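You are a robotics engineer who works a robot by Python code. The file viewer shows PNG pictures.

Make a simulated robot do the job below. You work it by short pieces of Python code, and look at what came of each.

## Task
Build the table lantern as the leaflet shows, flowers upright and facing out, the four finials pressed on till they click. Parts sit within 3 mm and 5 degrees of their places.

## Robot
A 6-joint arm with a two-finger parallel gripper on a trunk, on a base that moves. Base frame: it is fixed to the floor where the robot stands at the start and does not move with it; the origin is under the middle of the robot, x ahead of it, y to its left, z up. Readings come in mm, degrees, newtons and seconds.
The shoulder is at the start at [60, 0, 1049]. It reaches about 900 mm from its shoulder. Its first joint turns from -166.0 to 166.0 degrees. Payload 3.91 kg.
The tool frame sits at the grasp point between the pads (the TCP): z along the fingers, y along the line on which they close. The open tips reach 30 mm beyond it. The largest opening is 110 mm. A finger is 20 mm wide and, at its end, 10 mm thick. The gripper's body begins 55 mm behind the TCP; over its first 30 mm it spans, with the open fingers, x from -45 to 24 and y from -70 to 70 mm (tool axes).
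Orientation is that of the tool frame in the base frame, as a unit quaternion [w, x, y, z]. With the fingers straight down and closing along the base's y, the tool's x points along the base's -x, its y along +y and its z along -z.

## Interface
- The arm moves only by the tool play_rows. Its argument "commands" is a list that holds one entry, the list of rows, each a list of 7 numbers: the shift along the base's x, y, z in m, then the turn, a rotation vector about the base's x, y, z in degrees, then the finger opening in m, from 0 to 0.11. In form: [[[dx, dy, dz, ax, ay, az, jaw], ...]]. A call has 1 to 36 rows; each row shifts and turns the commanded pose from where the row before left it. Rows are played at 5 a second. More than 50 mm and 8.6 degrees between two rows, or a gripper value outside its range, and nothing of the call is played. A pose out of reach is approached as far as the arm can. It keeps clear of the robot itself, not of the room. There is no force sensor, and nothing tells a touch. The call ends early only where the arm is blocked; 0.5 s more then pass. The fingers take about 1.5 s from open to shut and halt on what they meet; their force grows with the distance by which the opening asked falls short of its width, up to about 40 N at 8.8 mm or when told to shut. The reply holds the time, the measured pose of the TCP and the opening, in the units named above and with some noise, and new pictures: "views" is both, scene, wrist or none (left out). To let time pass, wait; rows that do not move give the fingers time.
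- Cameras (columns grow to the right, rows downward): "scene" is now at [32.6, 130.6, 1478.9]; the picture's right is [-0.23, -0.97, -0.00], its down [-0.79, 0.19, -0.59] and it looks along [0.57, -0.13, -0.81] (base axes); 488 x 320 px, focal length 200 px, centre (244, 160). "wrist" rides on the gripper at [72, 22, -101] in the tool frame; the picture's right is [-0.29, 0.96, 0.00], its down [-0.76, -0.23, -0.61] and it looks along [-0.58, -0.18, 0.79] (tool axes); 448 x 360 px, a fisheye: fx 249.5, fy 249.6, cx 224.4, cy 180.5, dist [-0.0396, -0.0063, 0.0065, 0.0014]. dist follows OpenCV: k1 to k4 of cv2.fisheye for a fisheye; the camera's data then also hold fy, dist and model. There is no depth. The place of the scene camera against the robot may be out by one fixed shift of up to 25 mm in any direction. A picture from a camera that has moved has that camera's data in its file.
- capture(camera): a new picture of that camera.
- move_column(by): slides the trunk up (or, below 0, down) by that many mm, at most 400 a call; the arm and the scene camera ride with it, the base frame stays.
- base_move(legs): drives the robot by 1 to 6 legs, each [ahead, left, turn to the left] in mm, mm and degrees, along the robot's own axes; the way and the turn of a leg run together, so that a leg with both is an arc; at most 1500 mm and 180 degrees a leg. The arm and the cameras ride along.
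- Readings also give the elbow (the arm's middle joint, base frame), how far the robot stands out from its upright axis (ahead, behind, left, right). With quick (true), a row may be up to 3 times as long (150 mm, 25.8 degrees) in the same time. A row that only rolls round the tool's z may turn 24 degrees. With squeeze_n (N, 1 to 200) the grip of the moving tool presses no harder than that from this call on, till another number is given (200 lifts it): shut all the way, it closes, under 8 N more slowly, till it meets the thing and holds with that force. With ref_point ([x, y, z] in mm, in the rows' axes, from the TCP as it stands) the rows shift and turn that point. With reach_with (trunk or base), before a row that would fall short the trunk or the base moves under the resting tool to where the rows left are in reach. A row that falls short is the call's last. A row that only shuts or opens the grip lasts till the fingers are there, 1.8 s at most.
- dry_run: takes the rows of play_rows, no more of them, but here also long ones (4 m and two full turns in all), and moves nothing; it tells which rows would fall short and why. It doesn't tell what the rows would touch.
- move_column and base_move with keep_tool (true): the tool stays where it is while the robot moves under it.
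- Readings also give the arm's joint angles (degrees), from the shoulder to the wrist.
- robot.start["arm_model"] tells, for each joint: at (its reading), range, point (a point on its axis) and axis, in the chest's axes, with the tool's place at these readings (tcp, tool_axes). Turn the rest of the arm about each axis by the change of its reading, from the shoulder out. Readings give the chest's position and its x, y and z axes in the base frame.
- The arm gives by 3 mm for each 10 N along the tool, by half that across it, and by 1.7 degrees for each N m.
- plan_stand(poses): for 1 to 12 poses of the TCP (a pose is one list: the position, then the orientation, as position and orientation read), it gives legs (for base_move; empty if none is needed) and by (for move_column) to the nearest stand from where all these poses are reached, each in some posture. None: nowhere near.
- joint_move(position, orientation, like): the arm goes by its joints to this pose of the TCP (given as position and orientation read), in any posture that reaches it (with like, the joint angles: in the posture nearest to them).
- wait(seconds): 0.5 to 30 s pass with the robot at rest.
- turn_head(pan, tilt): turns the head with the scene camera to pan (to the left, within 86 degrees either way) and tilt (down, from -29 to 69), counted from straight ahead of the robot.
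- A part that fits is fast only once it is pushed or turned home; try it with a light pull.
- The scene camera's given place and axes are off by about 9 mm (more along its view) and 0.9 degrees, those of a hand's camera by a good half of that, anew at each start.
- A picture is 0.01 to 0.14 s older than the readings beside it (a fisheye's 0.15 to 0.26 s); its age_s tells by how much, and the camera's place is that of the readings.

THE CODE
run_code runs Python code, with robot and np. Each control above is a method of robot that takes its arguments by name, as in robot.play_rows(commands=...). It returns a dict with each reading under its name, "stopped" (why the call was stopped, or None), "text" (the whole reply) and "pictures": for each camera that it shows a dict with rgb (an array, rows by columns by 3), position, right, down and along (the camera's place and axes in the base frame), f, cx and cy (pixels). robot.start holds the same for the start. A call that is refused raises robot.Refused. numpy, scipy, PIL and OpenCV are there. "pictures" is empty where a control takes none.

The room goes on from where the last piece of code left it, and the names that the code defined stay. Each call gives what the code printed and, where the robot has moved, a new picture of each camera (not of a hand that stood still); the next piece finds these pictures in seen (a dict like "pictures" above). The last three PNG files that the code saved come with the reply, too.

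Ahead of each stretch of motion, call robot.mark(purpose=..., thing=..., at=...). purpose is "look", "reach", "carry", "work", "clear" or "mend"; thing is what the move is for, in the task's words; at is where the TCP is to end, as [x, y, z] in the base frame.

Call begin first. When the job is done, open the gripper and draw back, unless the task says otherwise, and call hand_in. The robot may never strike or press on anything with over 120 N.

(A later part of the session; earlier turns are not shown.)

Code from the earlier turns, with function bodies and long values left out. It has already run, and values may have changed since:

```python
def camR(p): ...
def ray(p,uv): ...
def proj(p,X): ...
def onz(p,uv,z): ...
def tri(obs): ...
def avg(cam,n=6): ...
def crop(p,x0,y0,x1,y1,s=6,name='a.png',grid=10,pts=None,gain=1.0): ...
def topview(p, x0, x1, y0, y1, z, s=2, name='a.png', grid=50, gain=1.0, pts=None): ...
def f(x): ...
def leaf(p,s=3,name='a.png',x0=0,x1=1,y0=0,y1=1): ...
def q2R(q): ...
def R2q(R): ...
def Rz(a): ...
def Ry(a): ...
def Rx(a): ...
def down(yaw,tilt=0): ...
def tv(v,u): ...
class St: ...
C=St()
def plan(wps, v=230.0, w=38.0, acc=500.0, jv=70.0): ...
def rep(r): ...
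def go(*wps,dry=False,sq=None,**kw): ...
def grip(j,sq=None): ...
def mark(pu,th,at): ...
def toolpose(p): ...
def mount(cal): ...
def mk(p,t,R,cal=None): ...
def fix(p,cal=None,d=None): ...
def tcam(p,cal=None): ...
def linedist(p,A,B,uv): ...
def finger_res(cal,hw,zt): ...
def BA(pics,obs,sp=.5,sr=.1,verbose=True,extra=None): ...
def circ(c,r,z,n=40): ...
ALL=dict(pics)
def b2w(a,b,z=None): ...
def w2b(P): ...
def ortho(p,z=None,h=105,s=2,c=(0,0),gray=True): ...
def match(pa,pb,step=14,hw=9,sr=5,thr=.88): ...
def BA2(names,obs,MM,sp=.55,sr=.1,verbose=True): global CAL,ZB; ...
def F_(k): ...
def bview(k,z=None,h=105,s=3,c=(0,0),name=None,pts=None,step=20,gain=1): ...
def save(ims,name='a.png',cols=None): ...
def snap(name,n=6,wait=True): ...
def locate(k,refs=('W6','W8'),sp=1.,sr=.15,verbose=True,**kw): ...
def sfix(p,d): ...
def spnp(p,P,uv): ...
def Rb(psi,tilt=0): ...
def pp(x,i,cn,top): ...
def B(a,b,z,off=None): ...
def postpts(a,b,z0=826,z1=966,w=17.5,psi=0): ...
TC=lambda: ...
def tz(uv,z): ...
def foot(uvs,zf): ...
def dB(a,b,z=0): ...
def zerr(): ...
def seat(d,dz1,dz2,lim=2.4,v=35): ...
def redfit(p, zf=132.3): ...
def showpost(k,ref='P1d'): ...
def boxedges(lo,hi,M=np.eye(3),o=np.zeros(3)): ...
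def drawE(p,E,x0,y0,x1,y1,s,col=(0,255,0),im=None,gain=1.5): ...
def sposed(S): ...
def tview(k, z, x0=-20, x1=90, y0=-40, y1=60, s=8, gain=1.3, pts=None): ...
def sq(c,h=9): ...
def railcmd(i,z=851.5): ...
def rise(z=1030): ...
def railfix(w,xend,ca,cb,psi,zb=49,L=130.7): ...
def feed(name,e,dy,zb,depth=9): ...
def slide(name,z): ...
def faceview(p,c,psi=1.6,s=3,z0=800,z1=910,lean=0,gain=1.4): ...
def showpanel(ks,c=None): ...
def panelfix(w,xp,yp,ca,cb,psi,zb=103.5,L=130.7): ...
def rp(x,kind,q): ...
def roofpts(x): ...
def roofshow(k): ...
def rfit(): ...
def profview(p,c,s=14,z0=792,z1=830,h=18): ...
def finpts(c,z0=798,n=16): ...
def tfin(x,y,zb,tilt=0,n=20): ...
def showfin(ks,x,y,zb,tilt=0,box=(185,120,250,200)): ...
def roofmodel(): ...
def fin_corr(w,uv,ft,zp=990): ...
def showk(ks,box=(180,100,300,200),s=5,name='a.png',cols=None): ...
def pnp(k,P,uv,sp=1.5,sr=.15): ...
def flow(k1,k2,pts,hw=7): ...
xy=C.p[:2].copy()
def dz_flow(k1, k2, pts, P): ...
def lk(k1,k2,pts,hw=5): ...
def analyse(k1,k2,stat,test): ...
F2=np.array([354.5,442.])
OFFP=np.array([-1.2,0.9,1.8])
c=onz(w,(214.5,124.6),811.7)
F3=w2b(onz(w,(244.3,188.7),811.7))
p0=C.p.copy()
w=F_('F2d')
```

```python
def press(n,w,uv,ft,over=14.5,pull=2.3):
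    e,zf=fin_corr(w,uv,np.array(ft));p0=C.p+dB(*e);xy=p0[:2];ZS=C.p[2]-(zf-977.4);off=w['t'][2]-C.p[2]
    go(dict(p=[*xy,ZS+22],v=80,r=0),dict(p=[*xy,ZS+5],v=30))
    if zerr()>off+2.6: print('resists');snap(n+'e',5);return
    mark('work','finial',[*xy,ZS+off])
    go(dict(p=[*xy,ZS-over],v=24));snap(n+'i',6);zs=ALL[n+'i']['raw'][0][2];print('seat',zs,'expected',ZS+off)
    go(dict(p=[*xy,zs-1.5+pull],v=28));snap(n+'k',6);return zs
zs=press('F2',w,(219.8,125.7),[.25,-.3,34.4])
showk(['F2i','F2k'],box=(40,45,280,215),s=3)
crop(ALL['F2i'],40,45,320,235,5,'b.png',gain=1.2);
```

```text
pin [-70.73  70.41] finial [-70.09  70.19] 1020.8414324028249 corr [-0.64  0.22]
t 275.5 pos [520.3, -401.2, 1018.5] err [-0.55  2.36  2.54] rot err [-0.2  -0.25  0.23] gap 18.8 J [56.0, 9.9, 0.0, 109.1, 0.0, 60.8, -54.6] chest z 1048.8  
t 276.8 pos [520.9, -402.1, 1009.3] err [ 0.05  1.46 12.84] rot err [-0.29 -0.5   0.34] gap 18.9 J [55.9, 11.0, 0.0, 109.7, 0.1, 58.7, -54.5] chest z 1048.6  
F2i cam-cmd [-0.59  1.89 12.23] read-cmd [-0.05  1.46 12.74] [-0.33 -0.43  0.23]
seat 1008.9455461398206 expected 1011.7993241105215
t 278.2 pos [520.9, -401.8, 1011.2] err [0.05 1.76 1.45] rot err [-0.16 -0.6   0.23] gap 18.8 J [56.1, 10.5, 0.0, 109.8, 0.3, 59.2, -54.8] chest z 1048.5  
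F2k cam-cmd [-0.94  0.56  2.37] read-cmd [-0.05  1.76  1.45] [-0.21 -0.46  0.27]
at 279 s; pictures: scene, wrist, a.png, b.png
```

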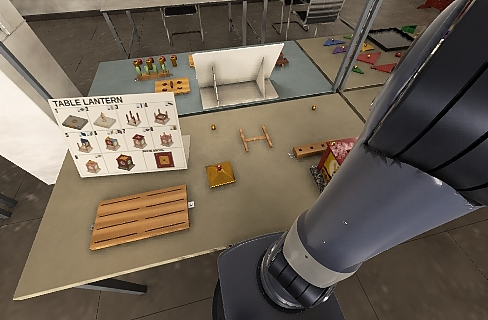

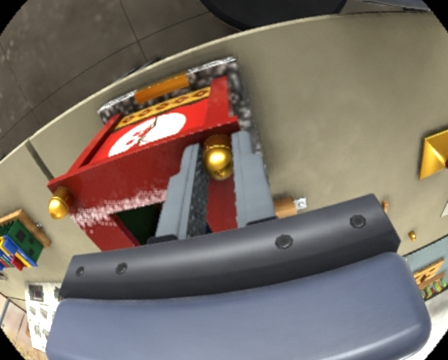

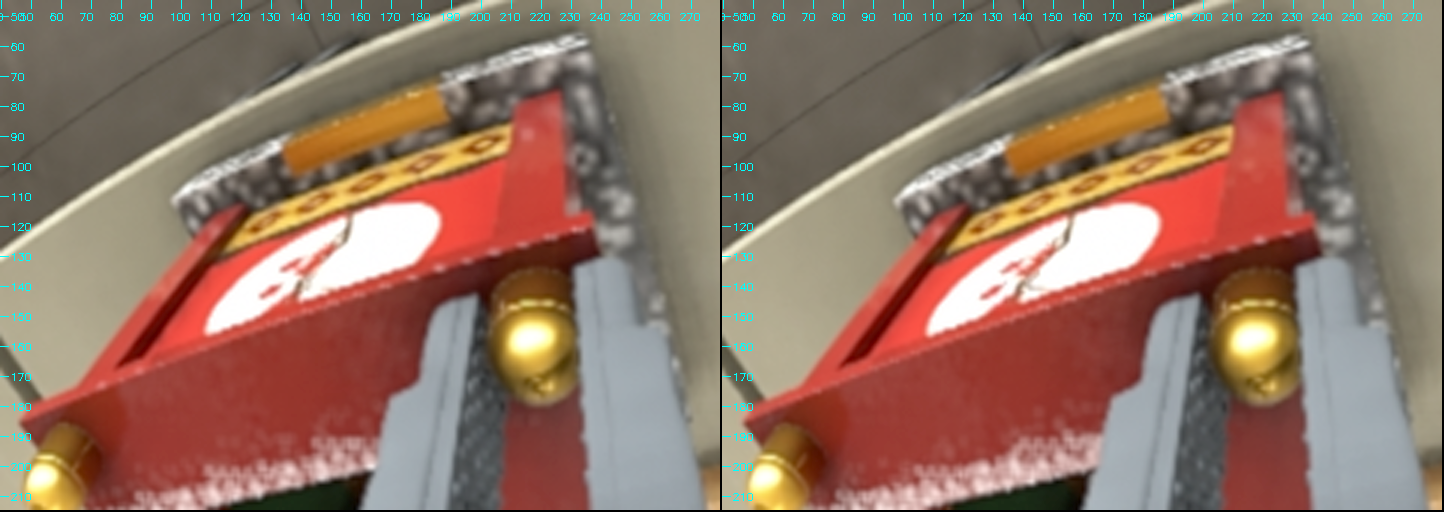

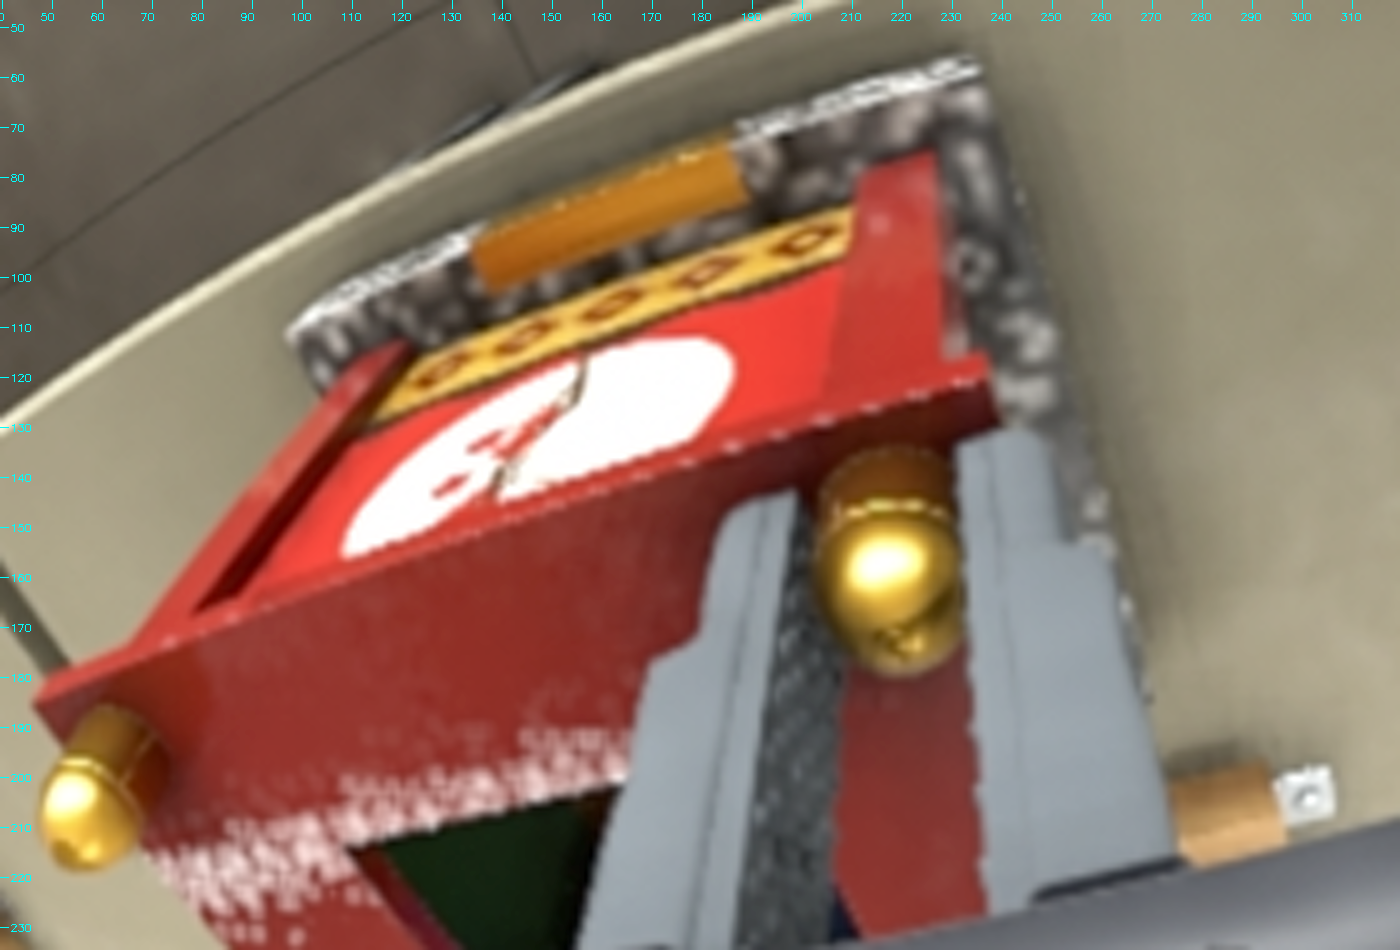

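```python
stat2=[((100,110),828),((108,108),828),((136,94),828),((138,101),828),((186,73),828),((189,83),828),((198,76),828),((218,69),828),((233,60),828),((234,97),828),((245,112),828),((301,203),805),((27,143),798),((422,178),808),((440,135),808),((386,206),812),((412,236),812),((42,250),850)]
test2=[('roofFL',(235,120),974),('roofFR',(50,184),974),('openNR',(112,215),976),('fin1',(57,206),995),('footFL',(226,77),828),('footFL2',(212,80),828),('fin2',(218,146),990),('flower',(143,133),905)]
stat2=[s_ for s_ in stat2 if 13<s_[0][0]<434]
analyse('F2i','F2k',stat2,test2)
print(lk('F2d','F2i',[(218,146),(219,174)],4),lk('F1d','F1i',[(218,146),(219,174)],4))
showk(['F1i','F1j','F2i','F2k'],box=(183,108,243,185),s=7)
```

```text
F2i F2k hand moved [-0.62 -0.09  1.53  0.15  0.04  0.02] +- [0.09 0.06 0.13] rms 1.1
   roofFL flow [-0.26  0.1 ] if still [-0.06 -0.07] resid [-0.2   0.18] +- [0.09 0.08] per mm up [0.08 0.67]
   roofFR flow [ 0.63 -0.  ] if still [ 0.84 -0.27] resid [-0.21  0.26] +- [0.05 0.04] per mm up [-0.51  0.72]
   openNR flow [-1.15 -0.15] if still [ 0.66 -0.52] resid [-1.81  0.37] +- [0.16 0.09] per mm up [-0.35  0.84]
   fin1 flow [ 0.51 -0.06] if still [ 0.95 -0.45] resid [-0.43  0.39] +- [0.03 0.02] per mm up [-0.52  0.86]
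   footFL flow [-0.35  0.42] if still [-0.32  0.32] resid [-0.03  0.1 ] +- [0.02 0.02] per mm up [0.01 0.2 ]
   footFL2 flow [-0.33  0.4 ] if still [-0.24  0.31] resid [-0.09  0.09] +- [0.04 0.04] per mm up [-0.03  0.21]
   fin2 flow [ 0.07 -0.01] if still [ 0.21 -0.39] resid [-0.14  0.39] +- [0.02 0.01] per mm up [-0.02  0.89]
   flower flow [-0.22  0.48] if still [0.33 0.01] resid [-0.55  0.47] +- [0.06 0.05] per mm up [-0.28  0.48]
[[-0.88  1.39  0.14  0.04]
 [-0.06  1.24  0.26  0.14]] [[ 0.14  0.02  0.15  0.04]
 [-0.01 -0.22  0.39  0.32]]
at 279 s; pictures: a.png
```

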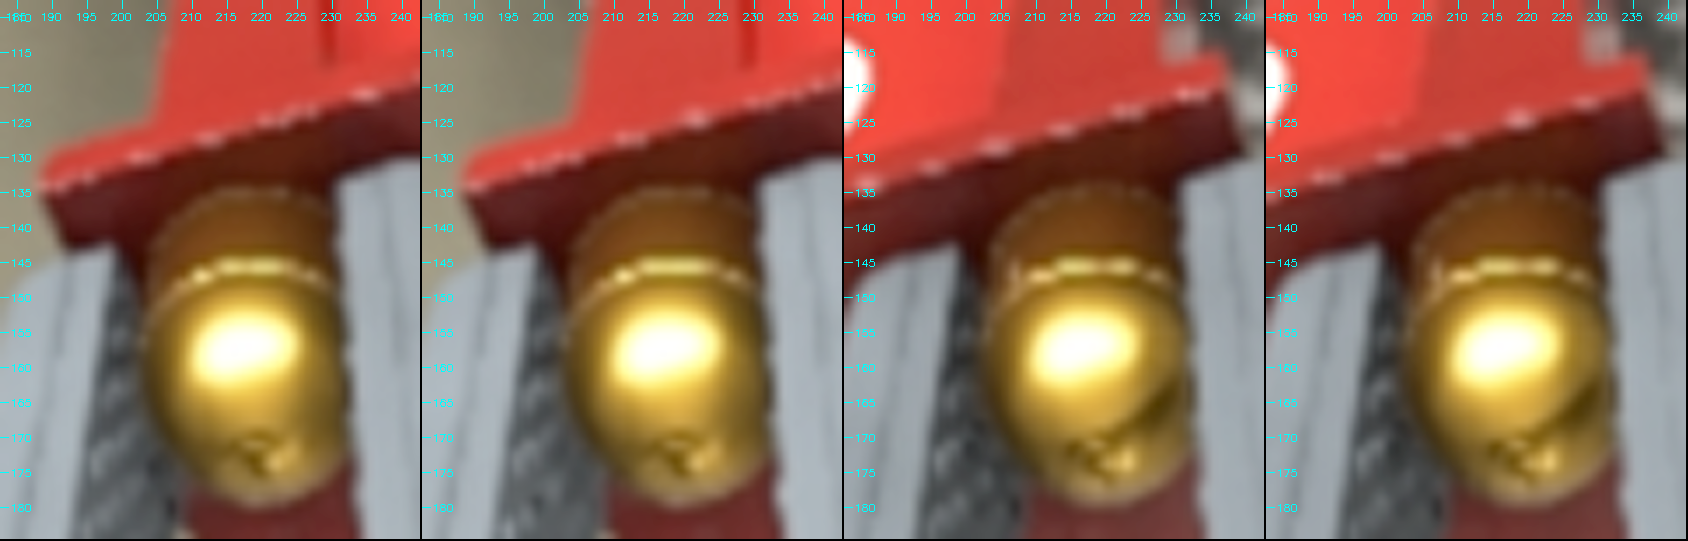

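```python
go(dict(p=C.p+[0,0,2.6],v=20));snap('F2l',8)
analyse('F2k','F2l',stat2,test2);analyse('F2i','F2l',stat2,test2)
```

```text
t 279.4 pos [521.0, -402.5, 1014.0] err [0.15 1.06 1.65] rot err [-0.17 -0.48  0.34] gap 18.7 J [56.2, 10.3, 0.0, 109.6, 0.3, 59.6, -54.9] chest z 1048.8  
F2l cam-cmd [-0.31  1.88  0.11] read-cmd [0.15 0.96 1.65] [-0.11 -0.41  0.31]
F2k F2l hand moved [ 0.05 -0.16  1.84  0.06  0.04  0.01] +- [0.1  0.07 0.14] rms 1.7
   roofFL flow [-0.18  0.26] if still [ 0.06 -1.26] resid [-0.23  1.53] +- [0.09 0.08] per mm up [0.08 0.65]
   roofFR flow [ 0.75 -1.27] if still [ 0.89 -1.24] resid [-0.15 -0.03] +- [0.07 0.07] per mm up [-0.5   0.71]
   openNR flow [-0.28 -0.94] if still [ 0.66 -1.43] resid [-0.94  0.49] +- [0.16 0.12] per mm up [-0.34  0.82]
   fin1 flow [ 0.5  -1.31] if still [ 0.92 -1.48] resid [-0.42  0.17] +- [0.05 0.04] per mm up [-0.51  0.84]
   footFL flow [-0.   -0.22] if still [-0.05 -0.3 ] resid [0.04 0.08] +- [0.03 0.03] per mm up [0.01 0.2 ]
   footFL2 flow [ 0.1  -0.13] if still [ 0.04 -0.32] resid [0.07 0.19] +- [0.04 0.03] per mm up [-0.03  0.21]
   fin2 flow [-0.01  0.  ] if still [ 0.28 -1.67] resid [-0.29  1.67] +- [0.02 0.01] per mm up [-0.02  0.87]
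   flower flow [ 0.15 -0.64] if still [ 0.52 -0.82] resid [-0.37  0.18] +- [0.07 0.07] per mm up [-0.27  0.47]
F2i F2l hand moved [-0.56 -0.26  3.35  0.21  0.08  0.04] +- [0.09 0.06 0.14] rms 1.5
   roofFL flow [-0.47  0.48] if still [ 0.01 -1.36] resid [-0.48  1.84] +- [0.09 0.08] per mm up [0.08 0.66]
   roofFR flow [ 1.42 -1.28] if still [ 1.74 -1.53] resid [-0.31  0.25] +- [0.09 0.09] per mm up [-0.51  0.71]
   openNR flow [-1.62 -1.21] if still [ 1.32 -1.98] resid [-2.94  0.78] +- [0.26 0.2 ] per mm up [-0.34  0.83]
   fin1 flow [ 1.03 -1.37] if still [ 1.87 -1.96] resid [-0.85  0.59] +- [0.04 0.04] per mm up [-0.51  0.85]
   footFL flow [-0.34  0.2 ] if still [-0.36  0.01] resid [0.01 0.2 ] +- [0.05 0.05] per mm up [0.01 0.2 ]
   footFL2 flow [-0.21  0.32] if still [-0.19 -0.02] resid [-0.02  0.34] +- [0.05 0.04] per mm up [-0.03  0.21]
   fin2 flow [ 0.06 -0.  ] if still [ 0.5  -2.09] resid [-0.44  2.08] +- [0.02 0.01] per mm up [-0.02  0.87]
   flower flow [-0.13 -0.11] if still [ 0.85 -0.83] resid [-0.98  0.72] +- [0.04 0.04] per mm up [-0.27  0.47]
at 280 s; pictures: scene, wrist
```

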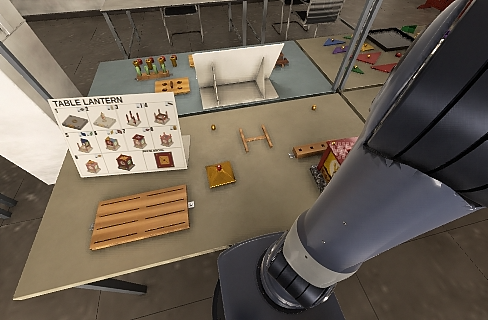

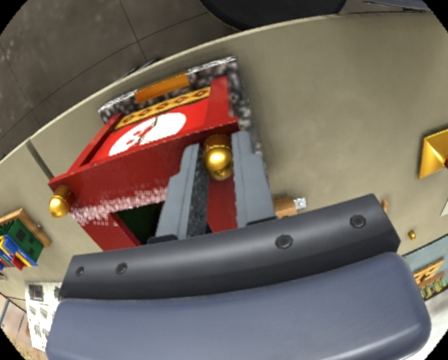

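```python
xy=C.p[:2].copy()
go(dict(p=[*xy,1005.5],v=25))
mark('clear','finial',[*xy,1060])
grip(32)
OFFP=np.array([-1.6,-0.2,1.8])
mark('reach','finial',B(*F3,832,OFFP))
wps=[dict(p=[*xy,1070],r=25),dict(p=B(160,250,1065),R=Rb(5),r=100),dict(p=B(*(F3-[8,3]),950,OFFP),R=Rb(10),r=70),dict(p=B(*F3,866,OFFP))]
go(*wps,dict(p=B(*F3,831,OFFP)),dry=True)
r=go(*wps)
snap('F3a',8);w=F_('F3a')
crop(w,185,95,255,165,10,'a.png',grid=5,pts=proj(w,finpts(b2w(*F3))));print(w2b(w['t']),w['t'])
```

```text
t 280.5 pos [521.0, -402.3, 1009.5] err [0.15 1.26 4.  ] rot err [-0.21 -0.14  0.23] gap 18.7 J [55.8, 10.9, 0.0, 109.8, 0.0, 59.0, -54.4] chest z 1048.1  
t 281.2 pos [520.8, -403.7, 1008.9] err [-0.05 -0.14  3.4 ] rot err [-0.21 -0.14  0.23] gap 31.4 J [55.8, 11.1, 0.0, 109.8, -0.1, 58.9, -54.3] chest z 1047.8  
20 rows; every row is in reach
t 285.9 pos [900.0, 84.0, 867.7] err [0.36 2.1  3.5 ] rot err [-0.14  0.09  0.33] gap 31.8 J [-9.4, 77.5, 0.0, 21.8, -0.1, 80.7, 0.7] chest z 1048.3  
F3a cam-cmd [-0.6   3.1   1.71] read-cmd [0.36 2.1  3.3 ] [-0.15  0.13  0.31]
[411.78 455.77] [899.52  84.5  866.71]
at 286 s; pictures: scene, wrist, a.png
```

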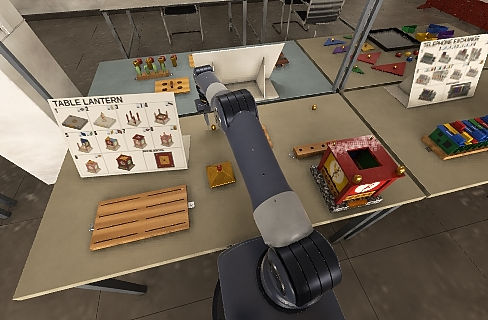

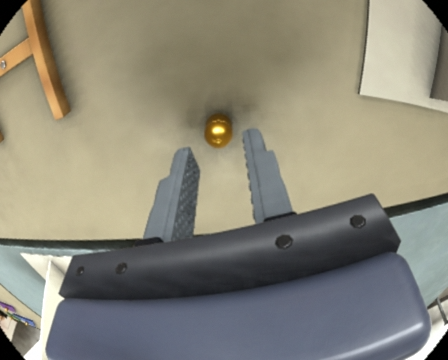

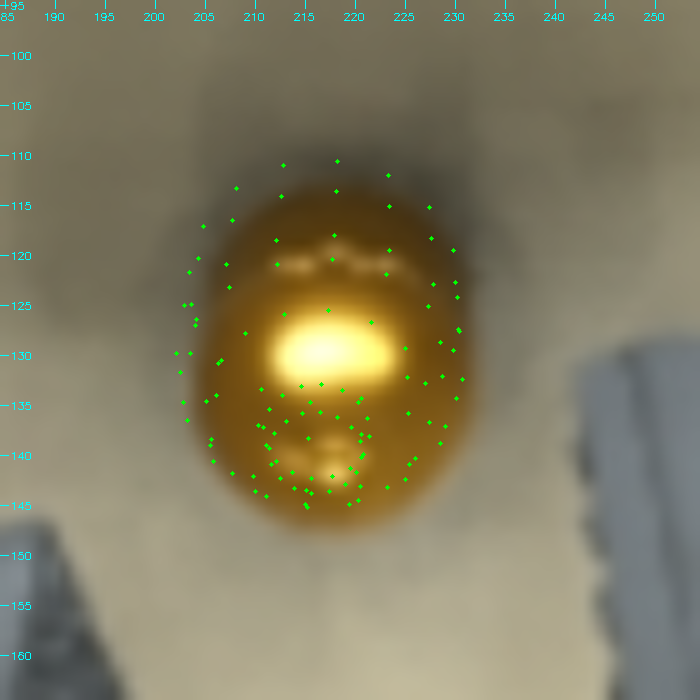

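```python
c=onz(w,(218.1,133.3),811.7);print(w2b(c))
p0=C.p+np.r_[c[:2]-w['t'][:2],0]
go(dict(p=[p0[0],p0[1],848],r=8),dict(p=[p0[0],p0[1],829.0],j=28,v=70))
grip(0,sq=40)
snap('F3c',6)
OFF=np.array([-0.9,1.2,1.8])
mark('carry','finial',B(70,70,1011))
p0=C.p.copy()
r=go(dict(p=p0+[0,0,25],r=12),dict(p=B(*(F3-[35,25]),975),r=70),dict(p=B(190,210,1075),R=Rb(4),r=80),dict(p=B(82,84,1078),R=Rb(0),r=20),dict(p=B(70.5,70.3,1056)))
snap('F3d',8);w=F_('F3d')
crop(w,0,0,330,200,4,'a.png',pts=proj(w,roofmodel()),gain=1.2)
save([crop(ALL[k],190,85,250,185,8,None,grid=5,gain=1.3) for k in('F3c','F3d','F1d')],'b.png');print(w2b(w['t']),w['t'])
```

```text
[411.69 454.25]
t 287.8 pos [898.5, 80.3, 832.2] err [-1.41 -0.09  3.2 ] rot err [-0.27  0.18  0.35] gap 27.8 J [-9.1, 80.3, 0.0, 22.2, -0.1, 77.7, 0.5] chest z 1048.3  
t 288.6 pos [898.1, 80.5, 832.2] err [-1.81  0.11  3.2 ] rot err [0.15 0.38 0.33] gap 18.9 J [-9.0, 80.1, 0.0, 22.7, 0.3, 77.3, 0.3] chest z 1048.3  
F3c cam-cmd [-1.09  0.02  1.89] read-cmd [-1.81  0.21  3.2 ] [0.09 0.25 0.3 ]
t 293.6 pos [657.1, -368.8, 1057.0] err [-0.98  2.14  2.8 ] rot err [-0.21 -0.14  0.45] gap 18.9 J [39.8, 21.1, 0.0, 87.7, 0.0, 71.0, -38.5] chest z 1048.7  
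F3d cam-cmd [-1.19  2.14  2.56] read-cmd [-0.98  2.14  2.8 ] [-0.09 -0.04  0.43]
[70.54 71.26] [ 657.   -368.8  1056.88]
at 294 s; pictures: scene, wrist, a.png, b.png
```

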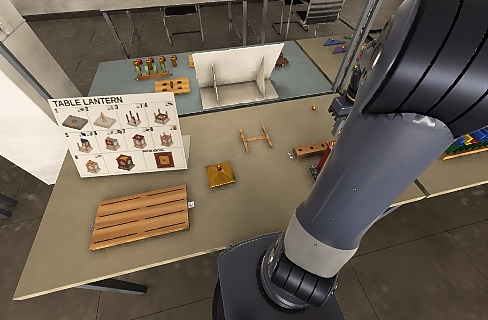

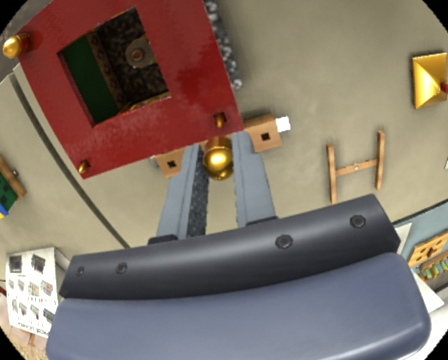

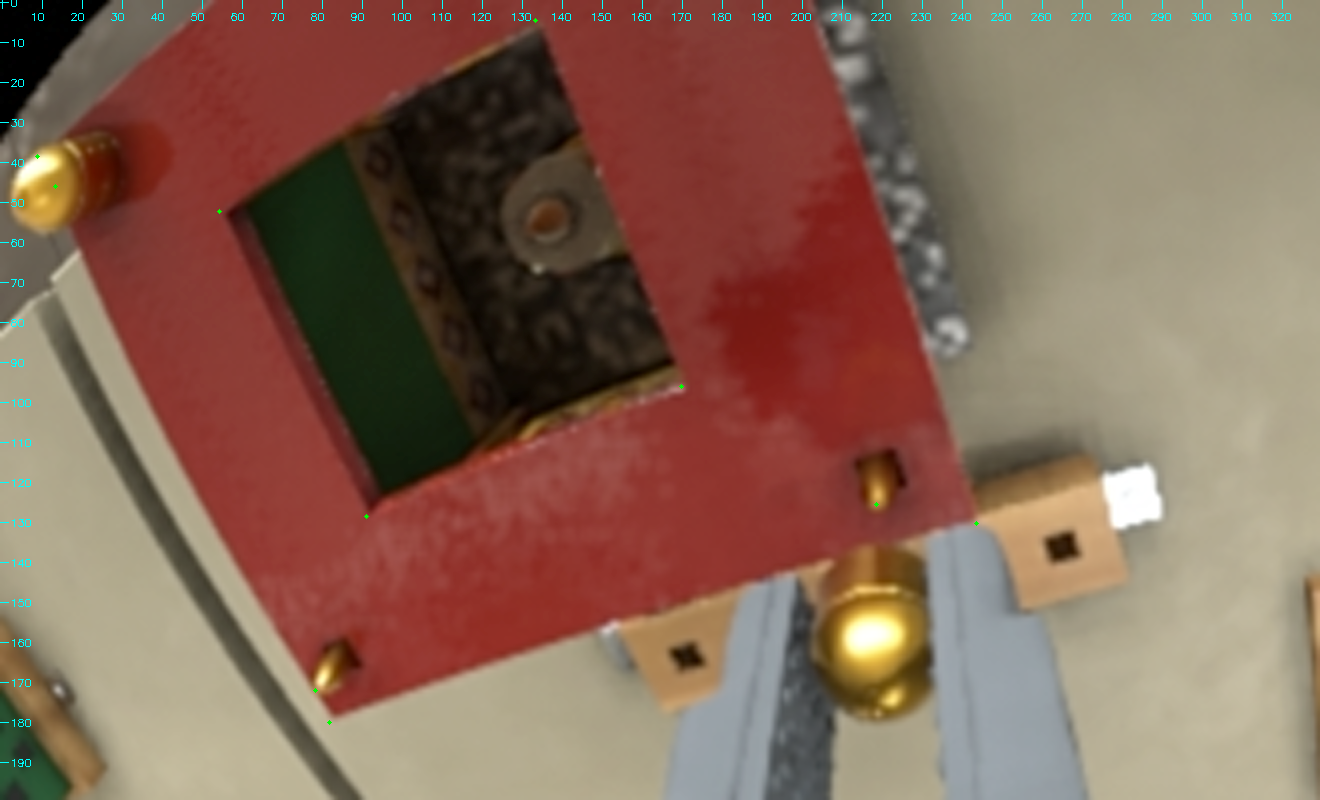

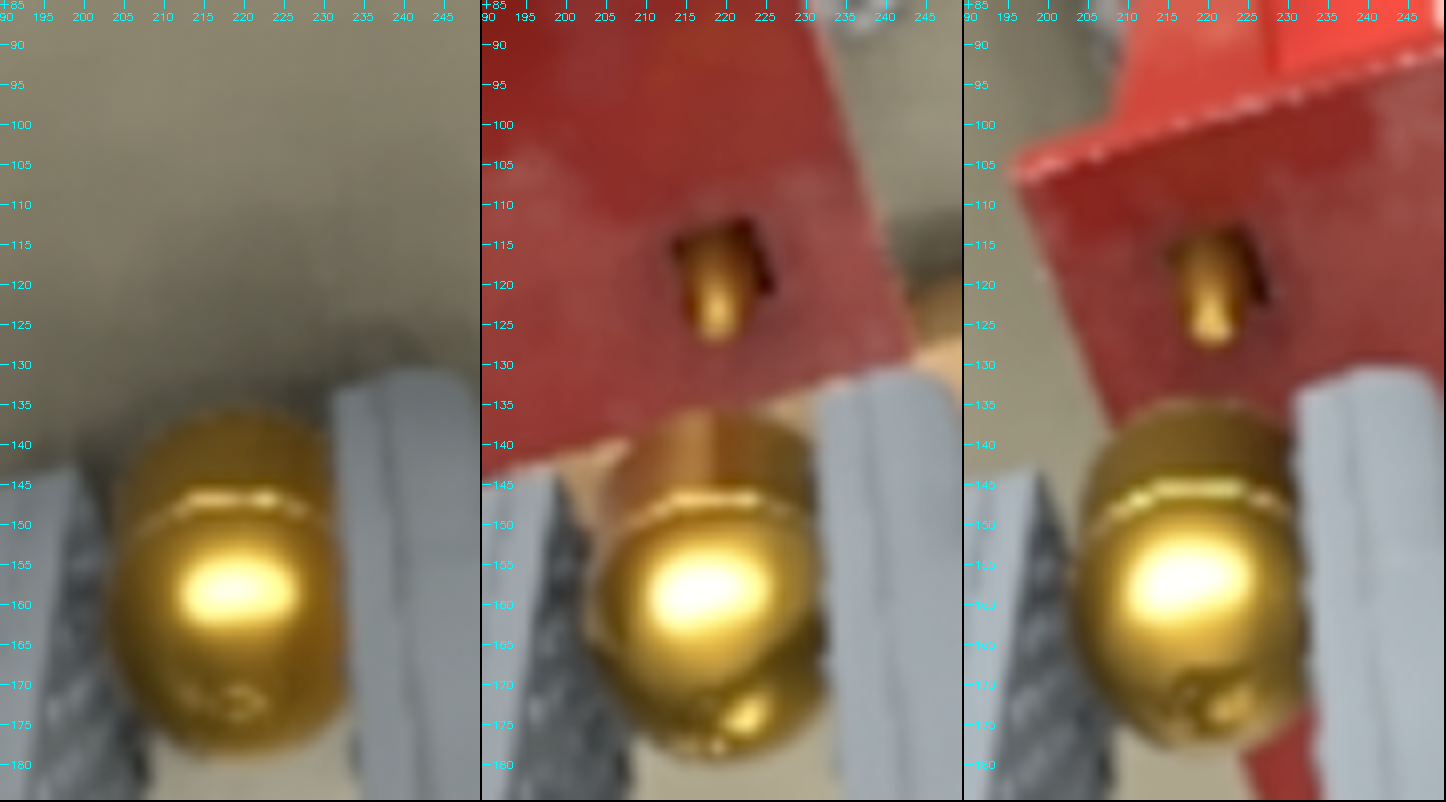

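```python
zs=press('F3',w,(218.8,125.3),[-1.2,-.3,33.6],over=16,pull=3.4)
crop(ALL['F3i'],0,0,448,260,3,'b.png',gain=1.2,grid=20)
showk(['F3d','F3i','F3k'],box=(183,108,263,185),s=7)
```

```text
pin [69.82 70.23] finial [71.77 70.87] 1023.2835674633151 corr [-1.95 -0.64]
t 295.6 pos [655.7, -370.5, 1015.5] err [-0.63  1.51  2.18] rot err [-0.21 -0.14  0.45] gap 18.9 J [40.1, 23.9, 0.0, 91.7, 0.0, 64.1, -38.8] chest z 1048.7  
t 296.9 pos [656.4, -368.9, 1007.2] err [ 0.07  3.11 14.88] rot err [-0.13 -0.82  0.34] gap 19.0 J [40.2, 24.7, 0.0, 92.4, 0.3, 62.3, -39.0] chest z 1048.7  
F3i cam-cmd [-0.39  1.11 15.55] read-cmd [ 0.17  3.01 14.88] [-0.18 -0.64  0.46]
seat 1007.5315974651999 expected 1010.997838279327
t 298.7 pos [655.9, -370.9, 1012.4] err [-0.43  1.11  2.97] rot err [-0.11 -0.01  0.45] gap 18.9 J [40.2, 24.2, 0.0, 92.0, 0.0, 63.6, -38.9] chest z 1048.4  
F3k cam-cmd [-1.57  0.64  2.76] read-cmd [-0.33  1.11  2.77] [-0.19 -0.13  0.5 ]
at 299 s; pictures: scene, wrist, b.png, a.png
```

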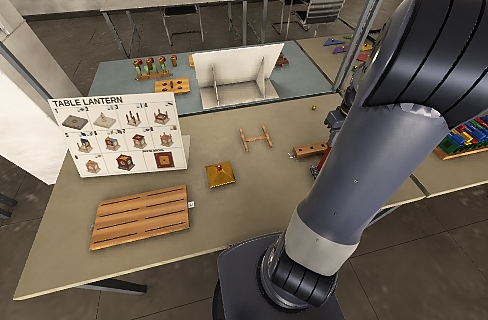

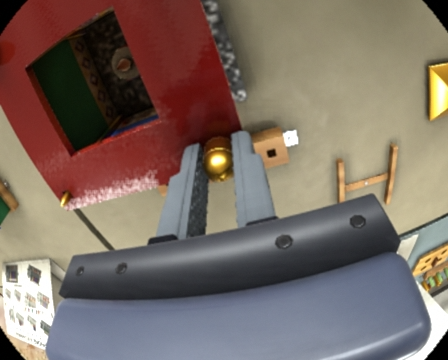

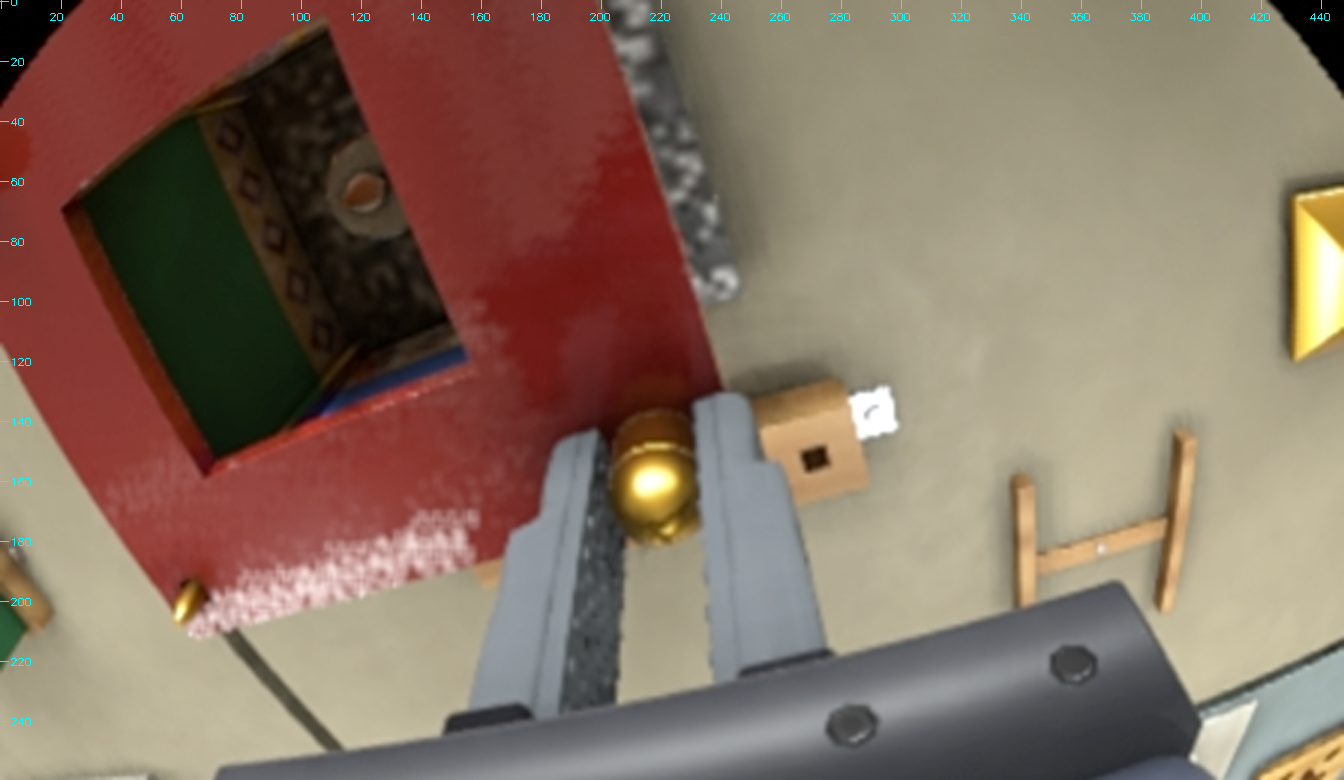

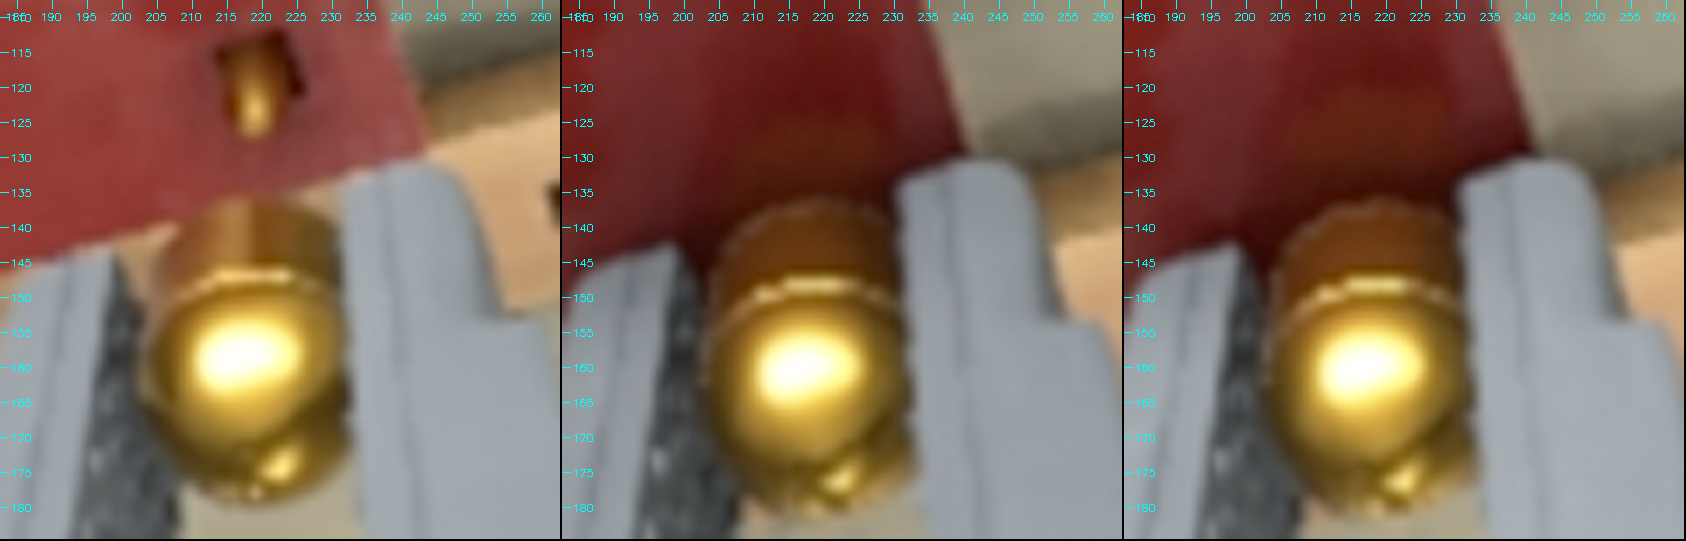

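```python
stat3=[((213,14),828),((222,45),828),((228,60),828),((240,94),828),((272,152),826),((291,137),805),((280,128),815),((340,160),812),((394,146),812),((388,200),812),((367,182),802),((433,116),808),((433,66),808),((14,203),820),((109,248),798),((121,63),900),((47,262),1000)]
test3=[('openBL',(156,121),976),('openBR',(68,157),976),('openFR',(23,69),976),('openFL',(109,14),976),('pinBR',(63,200),982),('roofBR',(65,209),976),('edgeL',(230,100),976),('fin3',(218,148),990)]
analyse('F3i','F3k',stat3[:-1],test3)
save([crop(ALL[k],40,100,260,225,5,None,gain=1.4) for k in('F3i','F3k')],cols=1)
```

```text
F3i F3k hand moved [-0.73 -0.56  3.94  0.04  0.57  0.02] +- [0.1  0.08 0.1 ] rms 2.4
   openBL flow [ 2.58 -1.77] if still [ 2.7  -1.35] resid [-0.12 -0.42] +- [0.14 0.1 ] per mm up [-0.36  0.66]
   openBR flow [ 3.23 -1.95] if still [ 3.32 -1.81] resid [-0.09 -0.14] +- [0.07 0.09] per mm up [-0.59  0.73]
   openFR flow [ 4.88 -0.8 ] if still [ 4.83 -0.85] resid [0.05 0.05] +- [0.05 0.05] per mm up [-0.86  0.4 ]
   openFL flow [4.2  1.26] if still [4.6  1.14] resid [-0.4   0.12] +- [0.05 0.06] per mm up [-0.71  0.04]
   pinBR flow [ 2.84 -2.24] if still [ 2.61 -1.97] resid [ 0.23 -0.27] +- [0.05 0.08] per mm up [-0.48  0.79]
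   roofBR flow [ 3.24 -2.69] if still [ 2.31 -1.74] resid [ 0.93 -0.95] +- [0.18 0.22] per mm up [-0.43  0.75]
   edgeL flow [1.11 0.77] if still [ 0.84 -0.74] resid [0.27 1.51] +- [0.06 0.1 ] per mm up [0.06 0.56]
   fin3 flow [ 0.02 -0.01] if still [ 1.18 -2.26] resid [-1.17  2.25] +- [0.03 0.01] per mm up [-0.02  0.88]
at 299 s; pictures: a.png
```

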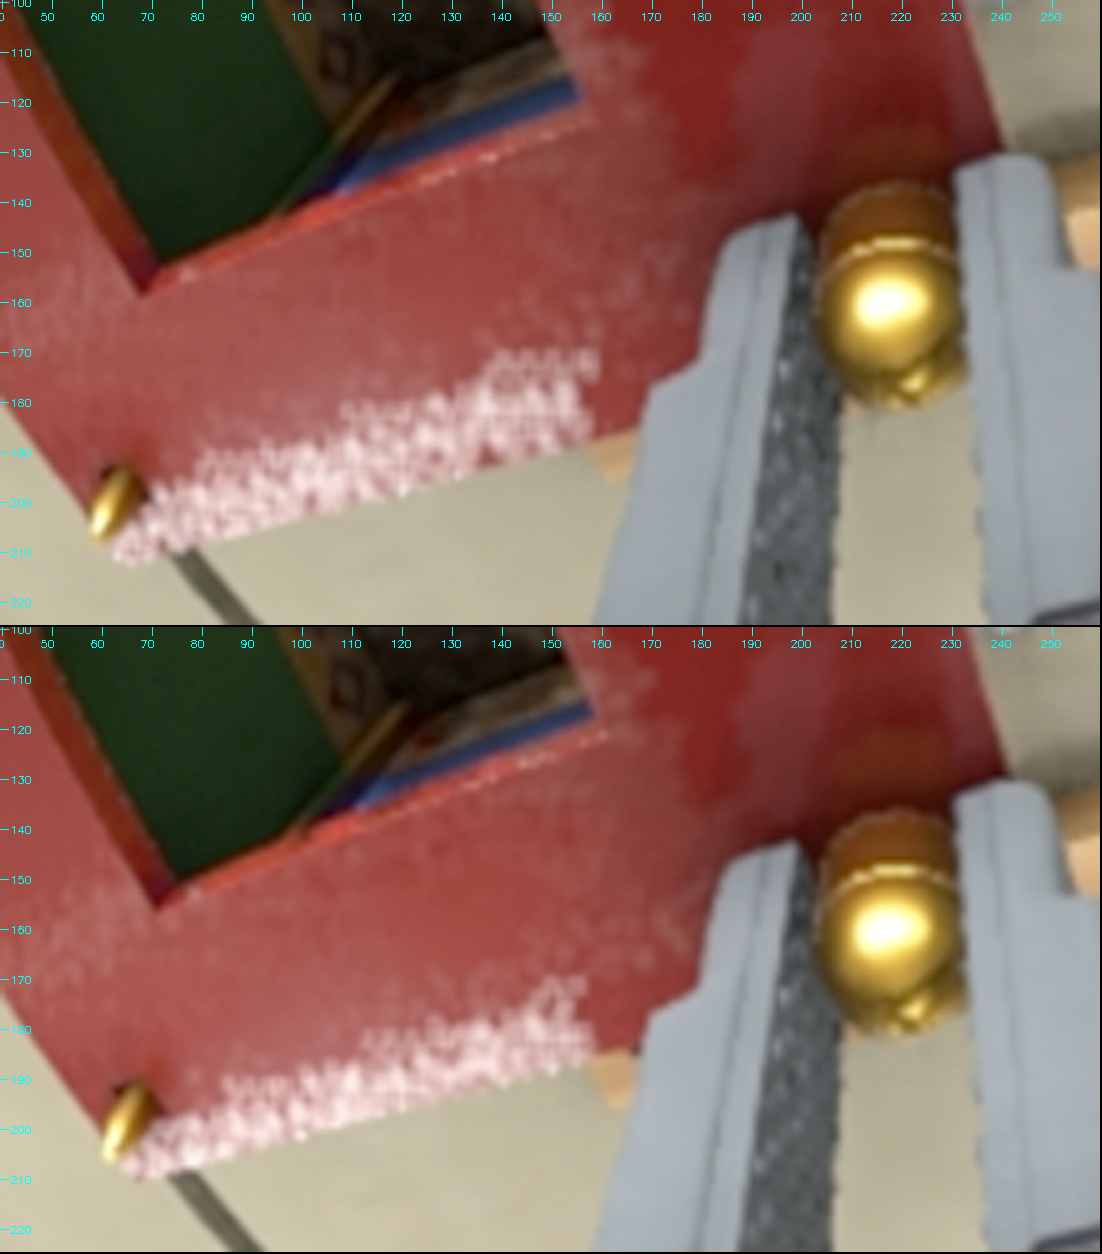

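```python
xy=C.p[:2].copy()
mark('work','finial',[*xy,1007.5])
go(dict(p=[*xy,1026],v=60,r=0),dict(p=[*xy,1010],v=50,r=0),dict(p=[*xy,992.0],v=22));snap('F3m',6)
go(dict(p=[*xy,1008.8],v=28));snap('F3n',6)
analyse('F3m','F3n',stat3[:-1],test3)
print(lk('F3i','F3m',[(218,148),(219,176)],4))
save([crop(ALL[k],40,100,260,225,5,None,gain=1.4) for k in('F3m','F3n')],cols=1)
```

```text
t 300.9 pos [657.5, -370.1, 1008.7] err [ 1.17  1.91 16.7 ] rot err [-0.16 -0.6   0.34] gap 18.9 J [40.1, 24.7, 0.0, 92.3, 0.2, 62.4, -38.9] chest z 1049.7  
F3m cam-cmd [ 0.81  2.45 16.56] read-cmd [ 1.27  1.91 16.7 ] [-0.17 -0.64  0.48]
t 302.6 pos [655.7, -371.0, 1010.0] err [-0.63  1.01  1.2 ] rot err [ 0.17 -0.44  0.45] gap 18.9 J [40.4, 24.3, 0.0, 92.2, 0.4, 63.2, -39.3] chest z 1049.0  
F3n cam-cmd [-1.01  1.76  1.19] read-cmd [-0.63  0.91  1.4 ] [ 0.19 -0.46  0.46]
F3m F3n hand moved [-0.72 -1.01  2.22  0.31  0.06 -0.01] +- [0.12 0.07 0.13] rms 1.9
   openBL flow [ 0.59 -0.56] if still [ 2.28 -0.4 ] resid [-1.69 -0.16] +- [0.12 0.1 ] per mm up [-0.36  0.68]
   openBR flow [-0.11 -0.48] if still [ 2.13 -0.43] resid [-2.24 -0.05] +- [0.07 0.07] per mm up [-0.59  0.74]
   openFR flow [ 1.25 -0.79] if still [ 2.36 -0.01] resid [-1.12 -0.78] +- [0.04 0.04] per mm up [-0.86  0.42]
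   openFL flow [1.45 0.25] if still [2.93 0.74] resid [-1.48 -0.49] +- [0.04 0.06] per mm up [-0.71  0.05]
   pinBR flow [ 0.28 -0.39] if still [ 1.81 -0.49] resid [-1.53  0.1 ] +- [0.07 0.13] per mm up [-0.48  0.8 ]
   roofBR flow [-0.16  0.46] if still [ 1.61 -0.43] resid [-1.77  0.89] +- [0.21 0.22] per mm up [-0.42  0.76]
   edgeL flow [ 0.14 -0.13] if still [ 1.39 -0.16] resid [-1.25  0.03] +- [0.07 0.13] per mm up [0.07 0.57]
   fin3 flow [ 0.17 -0.02] if still [ 1.75 -0.96] resid [-1.57  0.94] +- [0.03 0.01] per mm up [-0.   0.9]
[[0.23 0.02 0.08 0.03]
 [0.05 0.1  0.03 0.02]]
at 303 s; pictures: scene, wrist, a.png
```

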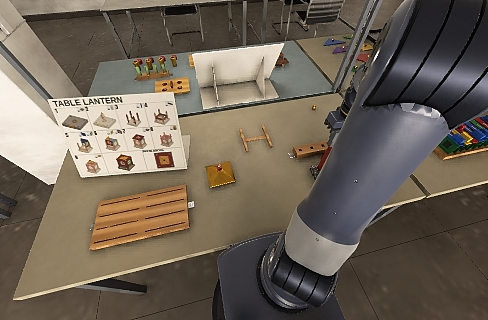

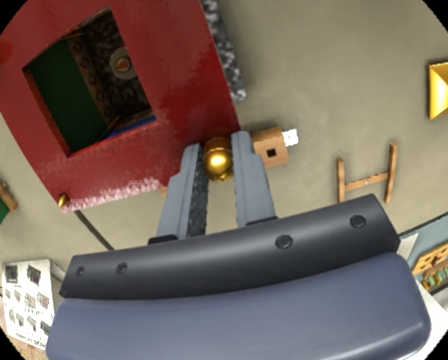

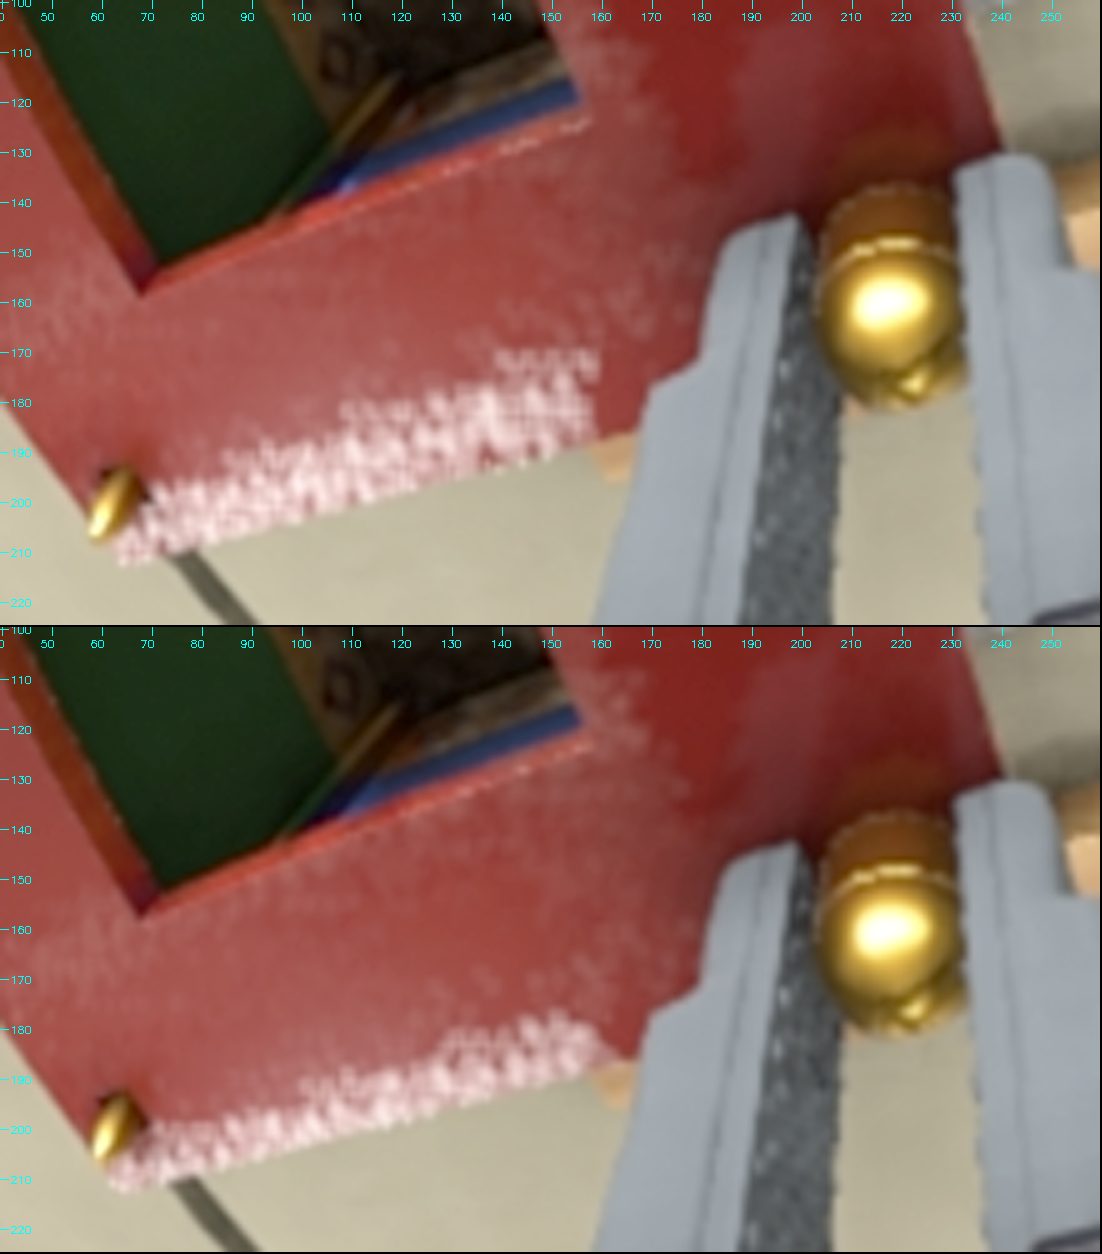

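```python
go(dict(p=C.p+[0,0,2.3],v=20));snap('F3o',8)
analyse('F3n','F3o',stat3[:-1],test3)
save([crop(ALL[k],140,100,260,200,6,None,gain=1.7) for k in('F3m','F3o','F3k')])
```

```text
t 303.6 pos [656.3, -372.1, 1013.8] err [-0.03 -0.09  2.7 ] rot err [ 0.03 -0.23  0.45] gap 18.9 J [40.2, 24.2, 0.0, 91.8, 0.0, 63.8, -38.9] chest z 1049.2  
F3o cam-cmd [-1.8   1.38  0.77] read-cmd [-0.43  0.01  2.3 ] [-0.25 -0.12  0.46]
F3n F3o hand moved [ 0.34 -0.06  2.66 -0.29  0.3  -0.  ] +- [0.15 0.09 0.15] rms 2.1
   openBL flow [ 3.34 -2.73] if still [ 1.42 -2.24] resid [ 1.92 -0.49] +- [0.21 0.11] per mm up [-0.37  0.65]
   openBR flow [ 4.21 -2.94] if still [ 2.09 -2.56] resid [ 2.12 -0.37] +- [0.06 0.07] per mm up [-0.59  0.72]
   openFR flow [ 4.66 -1.35] if still [ 3.36 -1.8 ] resid [1.3  0.45] +- [0.03 0.03] per mm up [-0.85  0.4 ]
   openFL flow [ 4.3  -0.17] if still [ 2.79 -0.49] resid [1.51 0.32] +- [0.08 0.1 ] per mm up [-0.71  0.04]
   pinBR flow [ 2.89 -2.82] if still [ 1.61 -2.66] resid [ 1.28 -0.17] +- [0.08 0.13] per mm up [-0.48  0.78]
   roofBR flow [ 3.18 -3.11] if still [ 1.46 -2.47] resid [ 1.71 -0.64] +- [0.18 0.21] per mm up [-0.43  0.74]
   edgeL flow [2.24 0.46] if still [ 0.25 -1.82] resid [1.99 2.28] +- [0.08 0.14] per mm up [0.05 0.54]
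   fin3 flow [-0.1  0. ] if still [ 0.32 -2.75] resid [-0.42  2.75] +- [0.02 0.01] per mm up [-0.02  0.87]
at 304 s; pictures: scene, wrist
```

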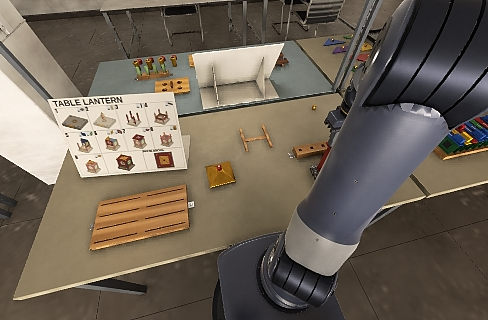

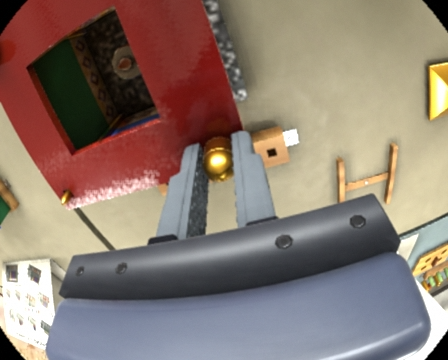

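```python
mark('work','finial',[*xy,1007.5])
go(dict(p=[*xy,1026],v=60,r=0),dict(p=[*xy,1010],v=50,r=0),dict(p=[*xy,992.5],v=22));snap('F3p',6)
go(dict(p=[*xy,1004.5],v=28))
grip(0,sq=2);snap('F3q',6)
go(dict(p=[*xy,1010.5],v=20));snap('F3r',6)
analyse('F3q','F3r',stat3[:-1],test3)
save([crop(ALL[k],170,110,260,195,6,None,gain=1.5) for k in('F3p','F3q','F3r')])
```

```text
t 306.0 pos [656.7, -370.7, 1007.8] err [ 0.37  1.31 15.3 ] rot err [-0.05 -0.58  0.45] gap 18.9 J [40.2, 24.7, 0.0, 92.3, 0.2, 62.4, -39.1] chest z 1048.9  
F3p cam-cmd [-0.33  1.95 14.82] read-cmd [ 0.17  1.21 15.3 ] [-0.07 -0.62  0.42]
t 307.3 pos [656.5, -370.7, 1007.7] err [0.17 1.31 3.2 ] rot err [ 0.04 -0.34  0.34] gap 18.9 J [40.3, 24.6, 0.0, 92.2, 0.3, 63.0, -39.1] chest z 1047.5  
t 307.9 pos [656.2, -370.7, 1007.7] err [-0.13  1.31  3.2 ] rot err [ 0.11  0.01 -0.  ] gap 19.4 J [40.3, 24.8, 0.0, 92.0, 0.2, 63.2, -38.6] chest z 1048.0  
F3q cam-cmd [-1.33  0.45  5.23] read-cmd [-0.33  1.31  3.2 ] [ 0.16  0.04 -0.11]
t 309.4 pos [655.6, -371.2, 1011.7] err [-0.73  0.81  1.2 ] rot err [0.1  0.13 0.11] gap 19.6 J [40.3, 24.4, 0.0, 91.8, 0.1, 64.0, -38.7] chest z 1047.9  
F3r cam-cmd [-1.19  1.16  1.7 ] read-cmd [-0.53  0.81  1.4 ] [0.15 0.15 0.06]
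F3q F3r hand moved [0.36 0.12 3.9  0.03 0.24 0.02] +- [0.11 0.08 0.13] rms 3.2
   openBL flow [-0.17 -1.18] if still [ 1.21 -2.93] resid [-1.38  1.74] +- [0.17 0.14] per mm up [-0.37  0.64]
   openBR flow [ 0.26 -1.24] if still [ 2.06 -3.07] resid [-1.81  1.83] +- [0.1  0.14] per mm up [-0.59  0.71]
   openFR flow [ 2.02 -1.72] if still [ 3.42 -1.95] resid [-1.4   0.23] +- [0.03 0.03] per mm up [-0.85  0.39]
   openFL flow [ 1.5  -0.16] if still [ 2.84 -0.45] resid [-1.34  0.29] +- [0.04 0.06] per mm up [-0.7   0.02]
   pinBR flow [-0.12 -1.71] if still [ 1.55 -3.18] resid [-1.67  1.47] +- [0.09 0.16] per mm up [-0.49  0.78]
   roofBR flow [ 1.71 -3.36] if still [ 1.34 -2.96] resid [ 0.37 -0.41] +- [0.28 0.45] per mm up [-0.43  0.74]
   edgeL flow [-0.51 -0.53] if still [-0.46 -2.52] resid [-0.04  1.99] +- [0.06 0.1 ] per mm up [0.05 0.53]
   fin3 flow [-1.17 -0.02] if still [-0.19 -3.84] resid [-0.98  3.82] +- [0.15 0.05] per mm up [-0.02  0.85]
at 310 s; pictures: scene, wrist, a.png
```

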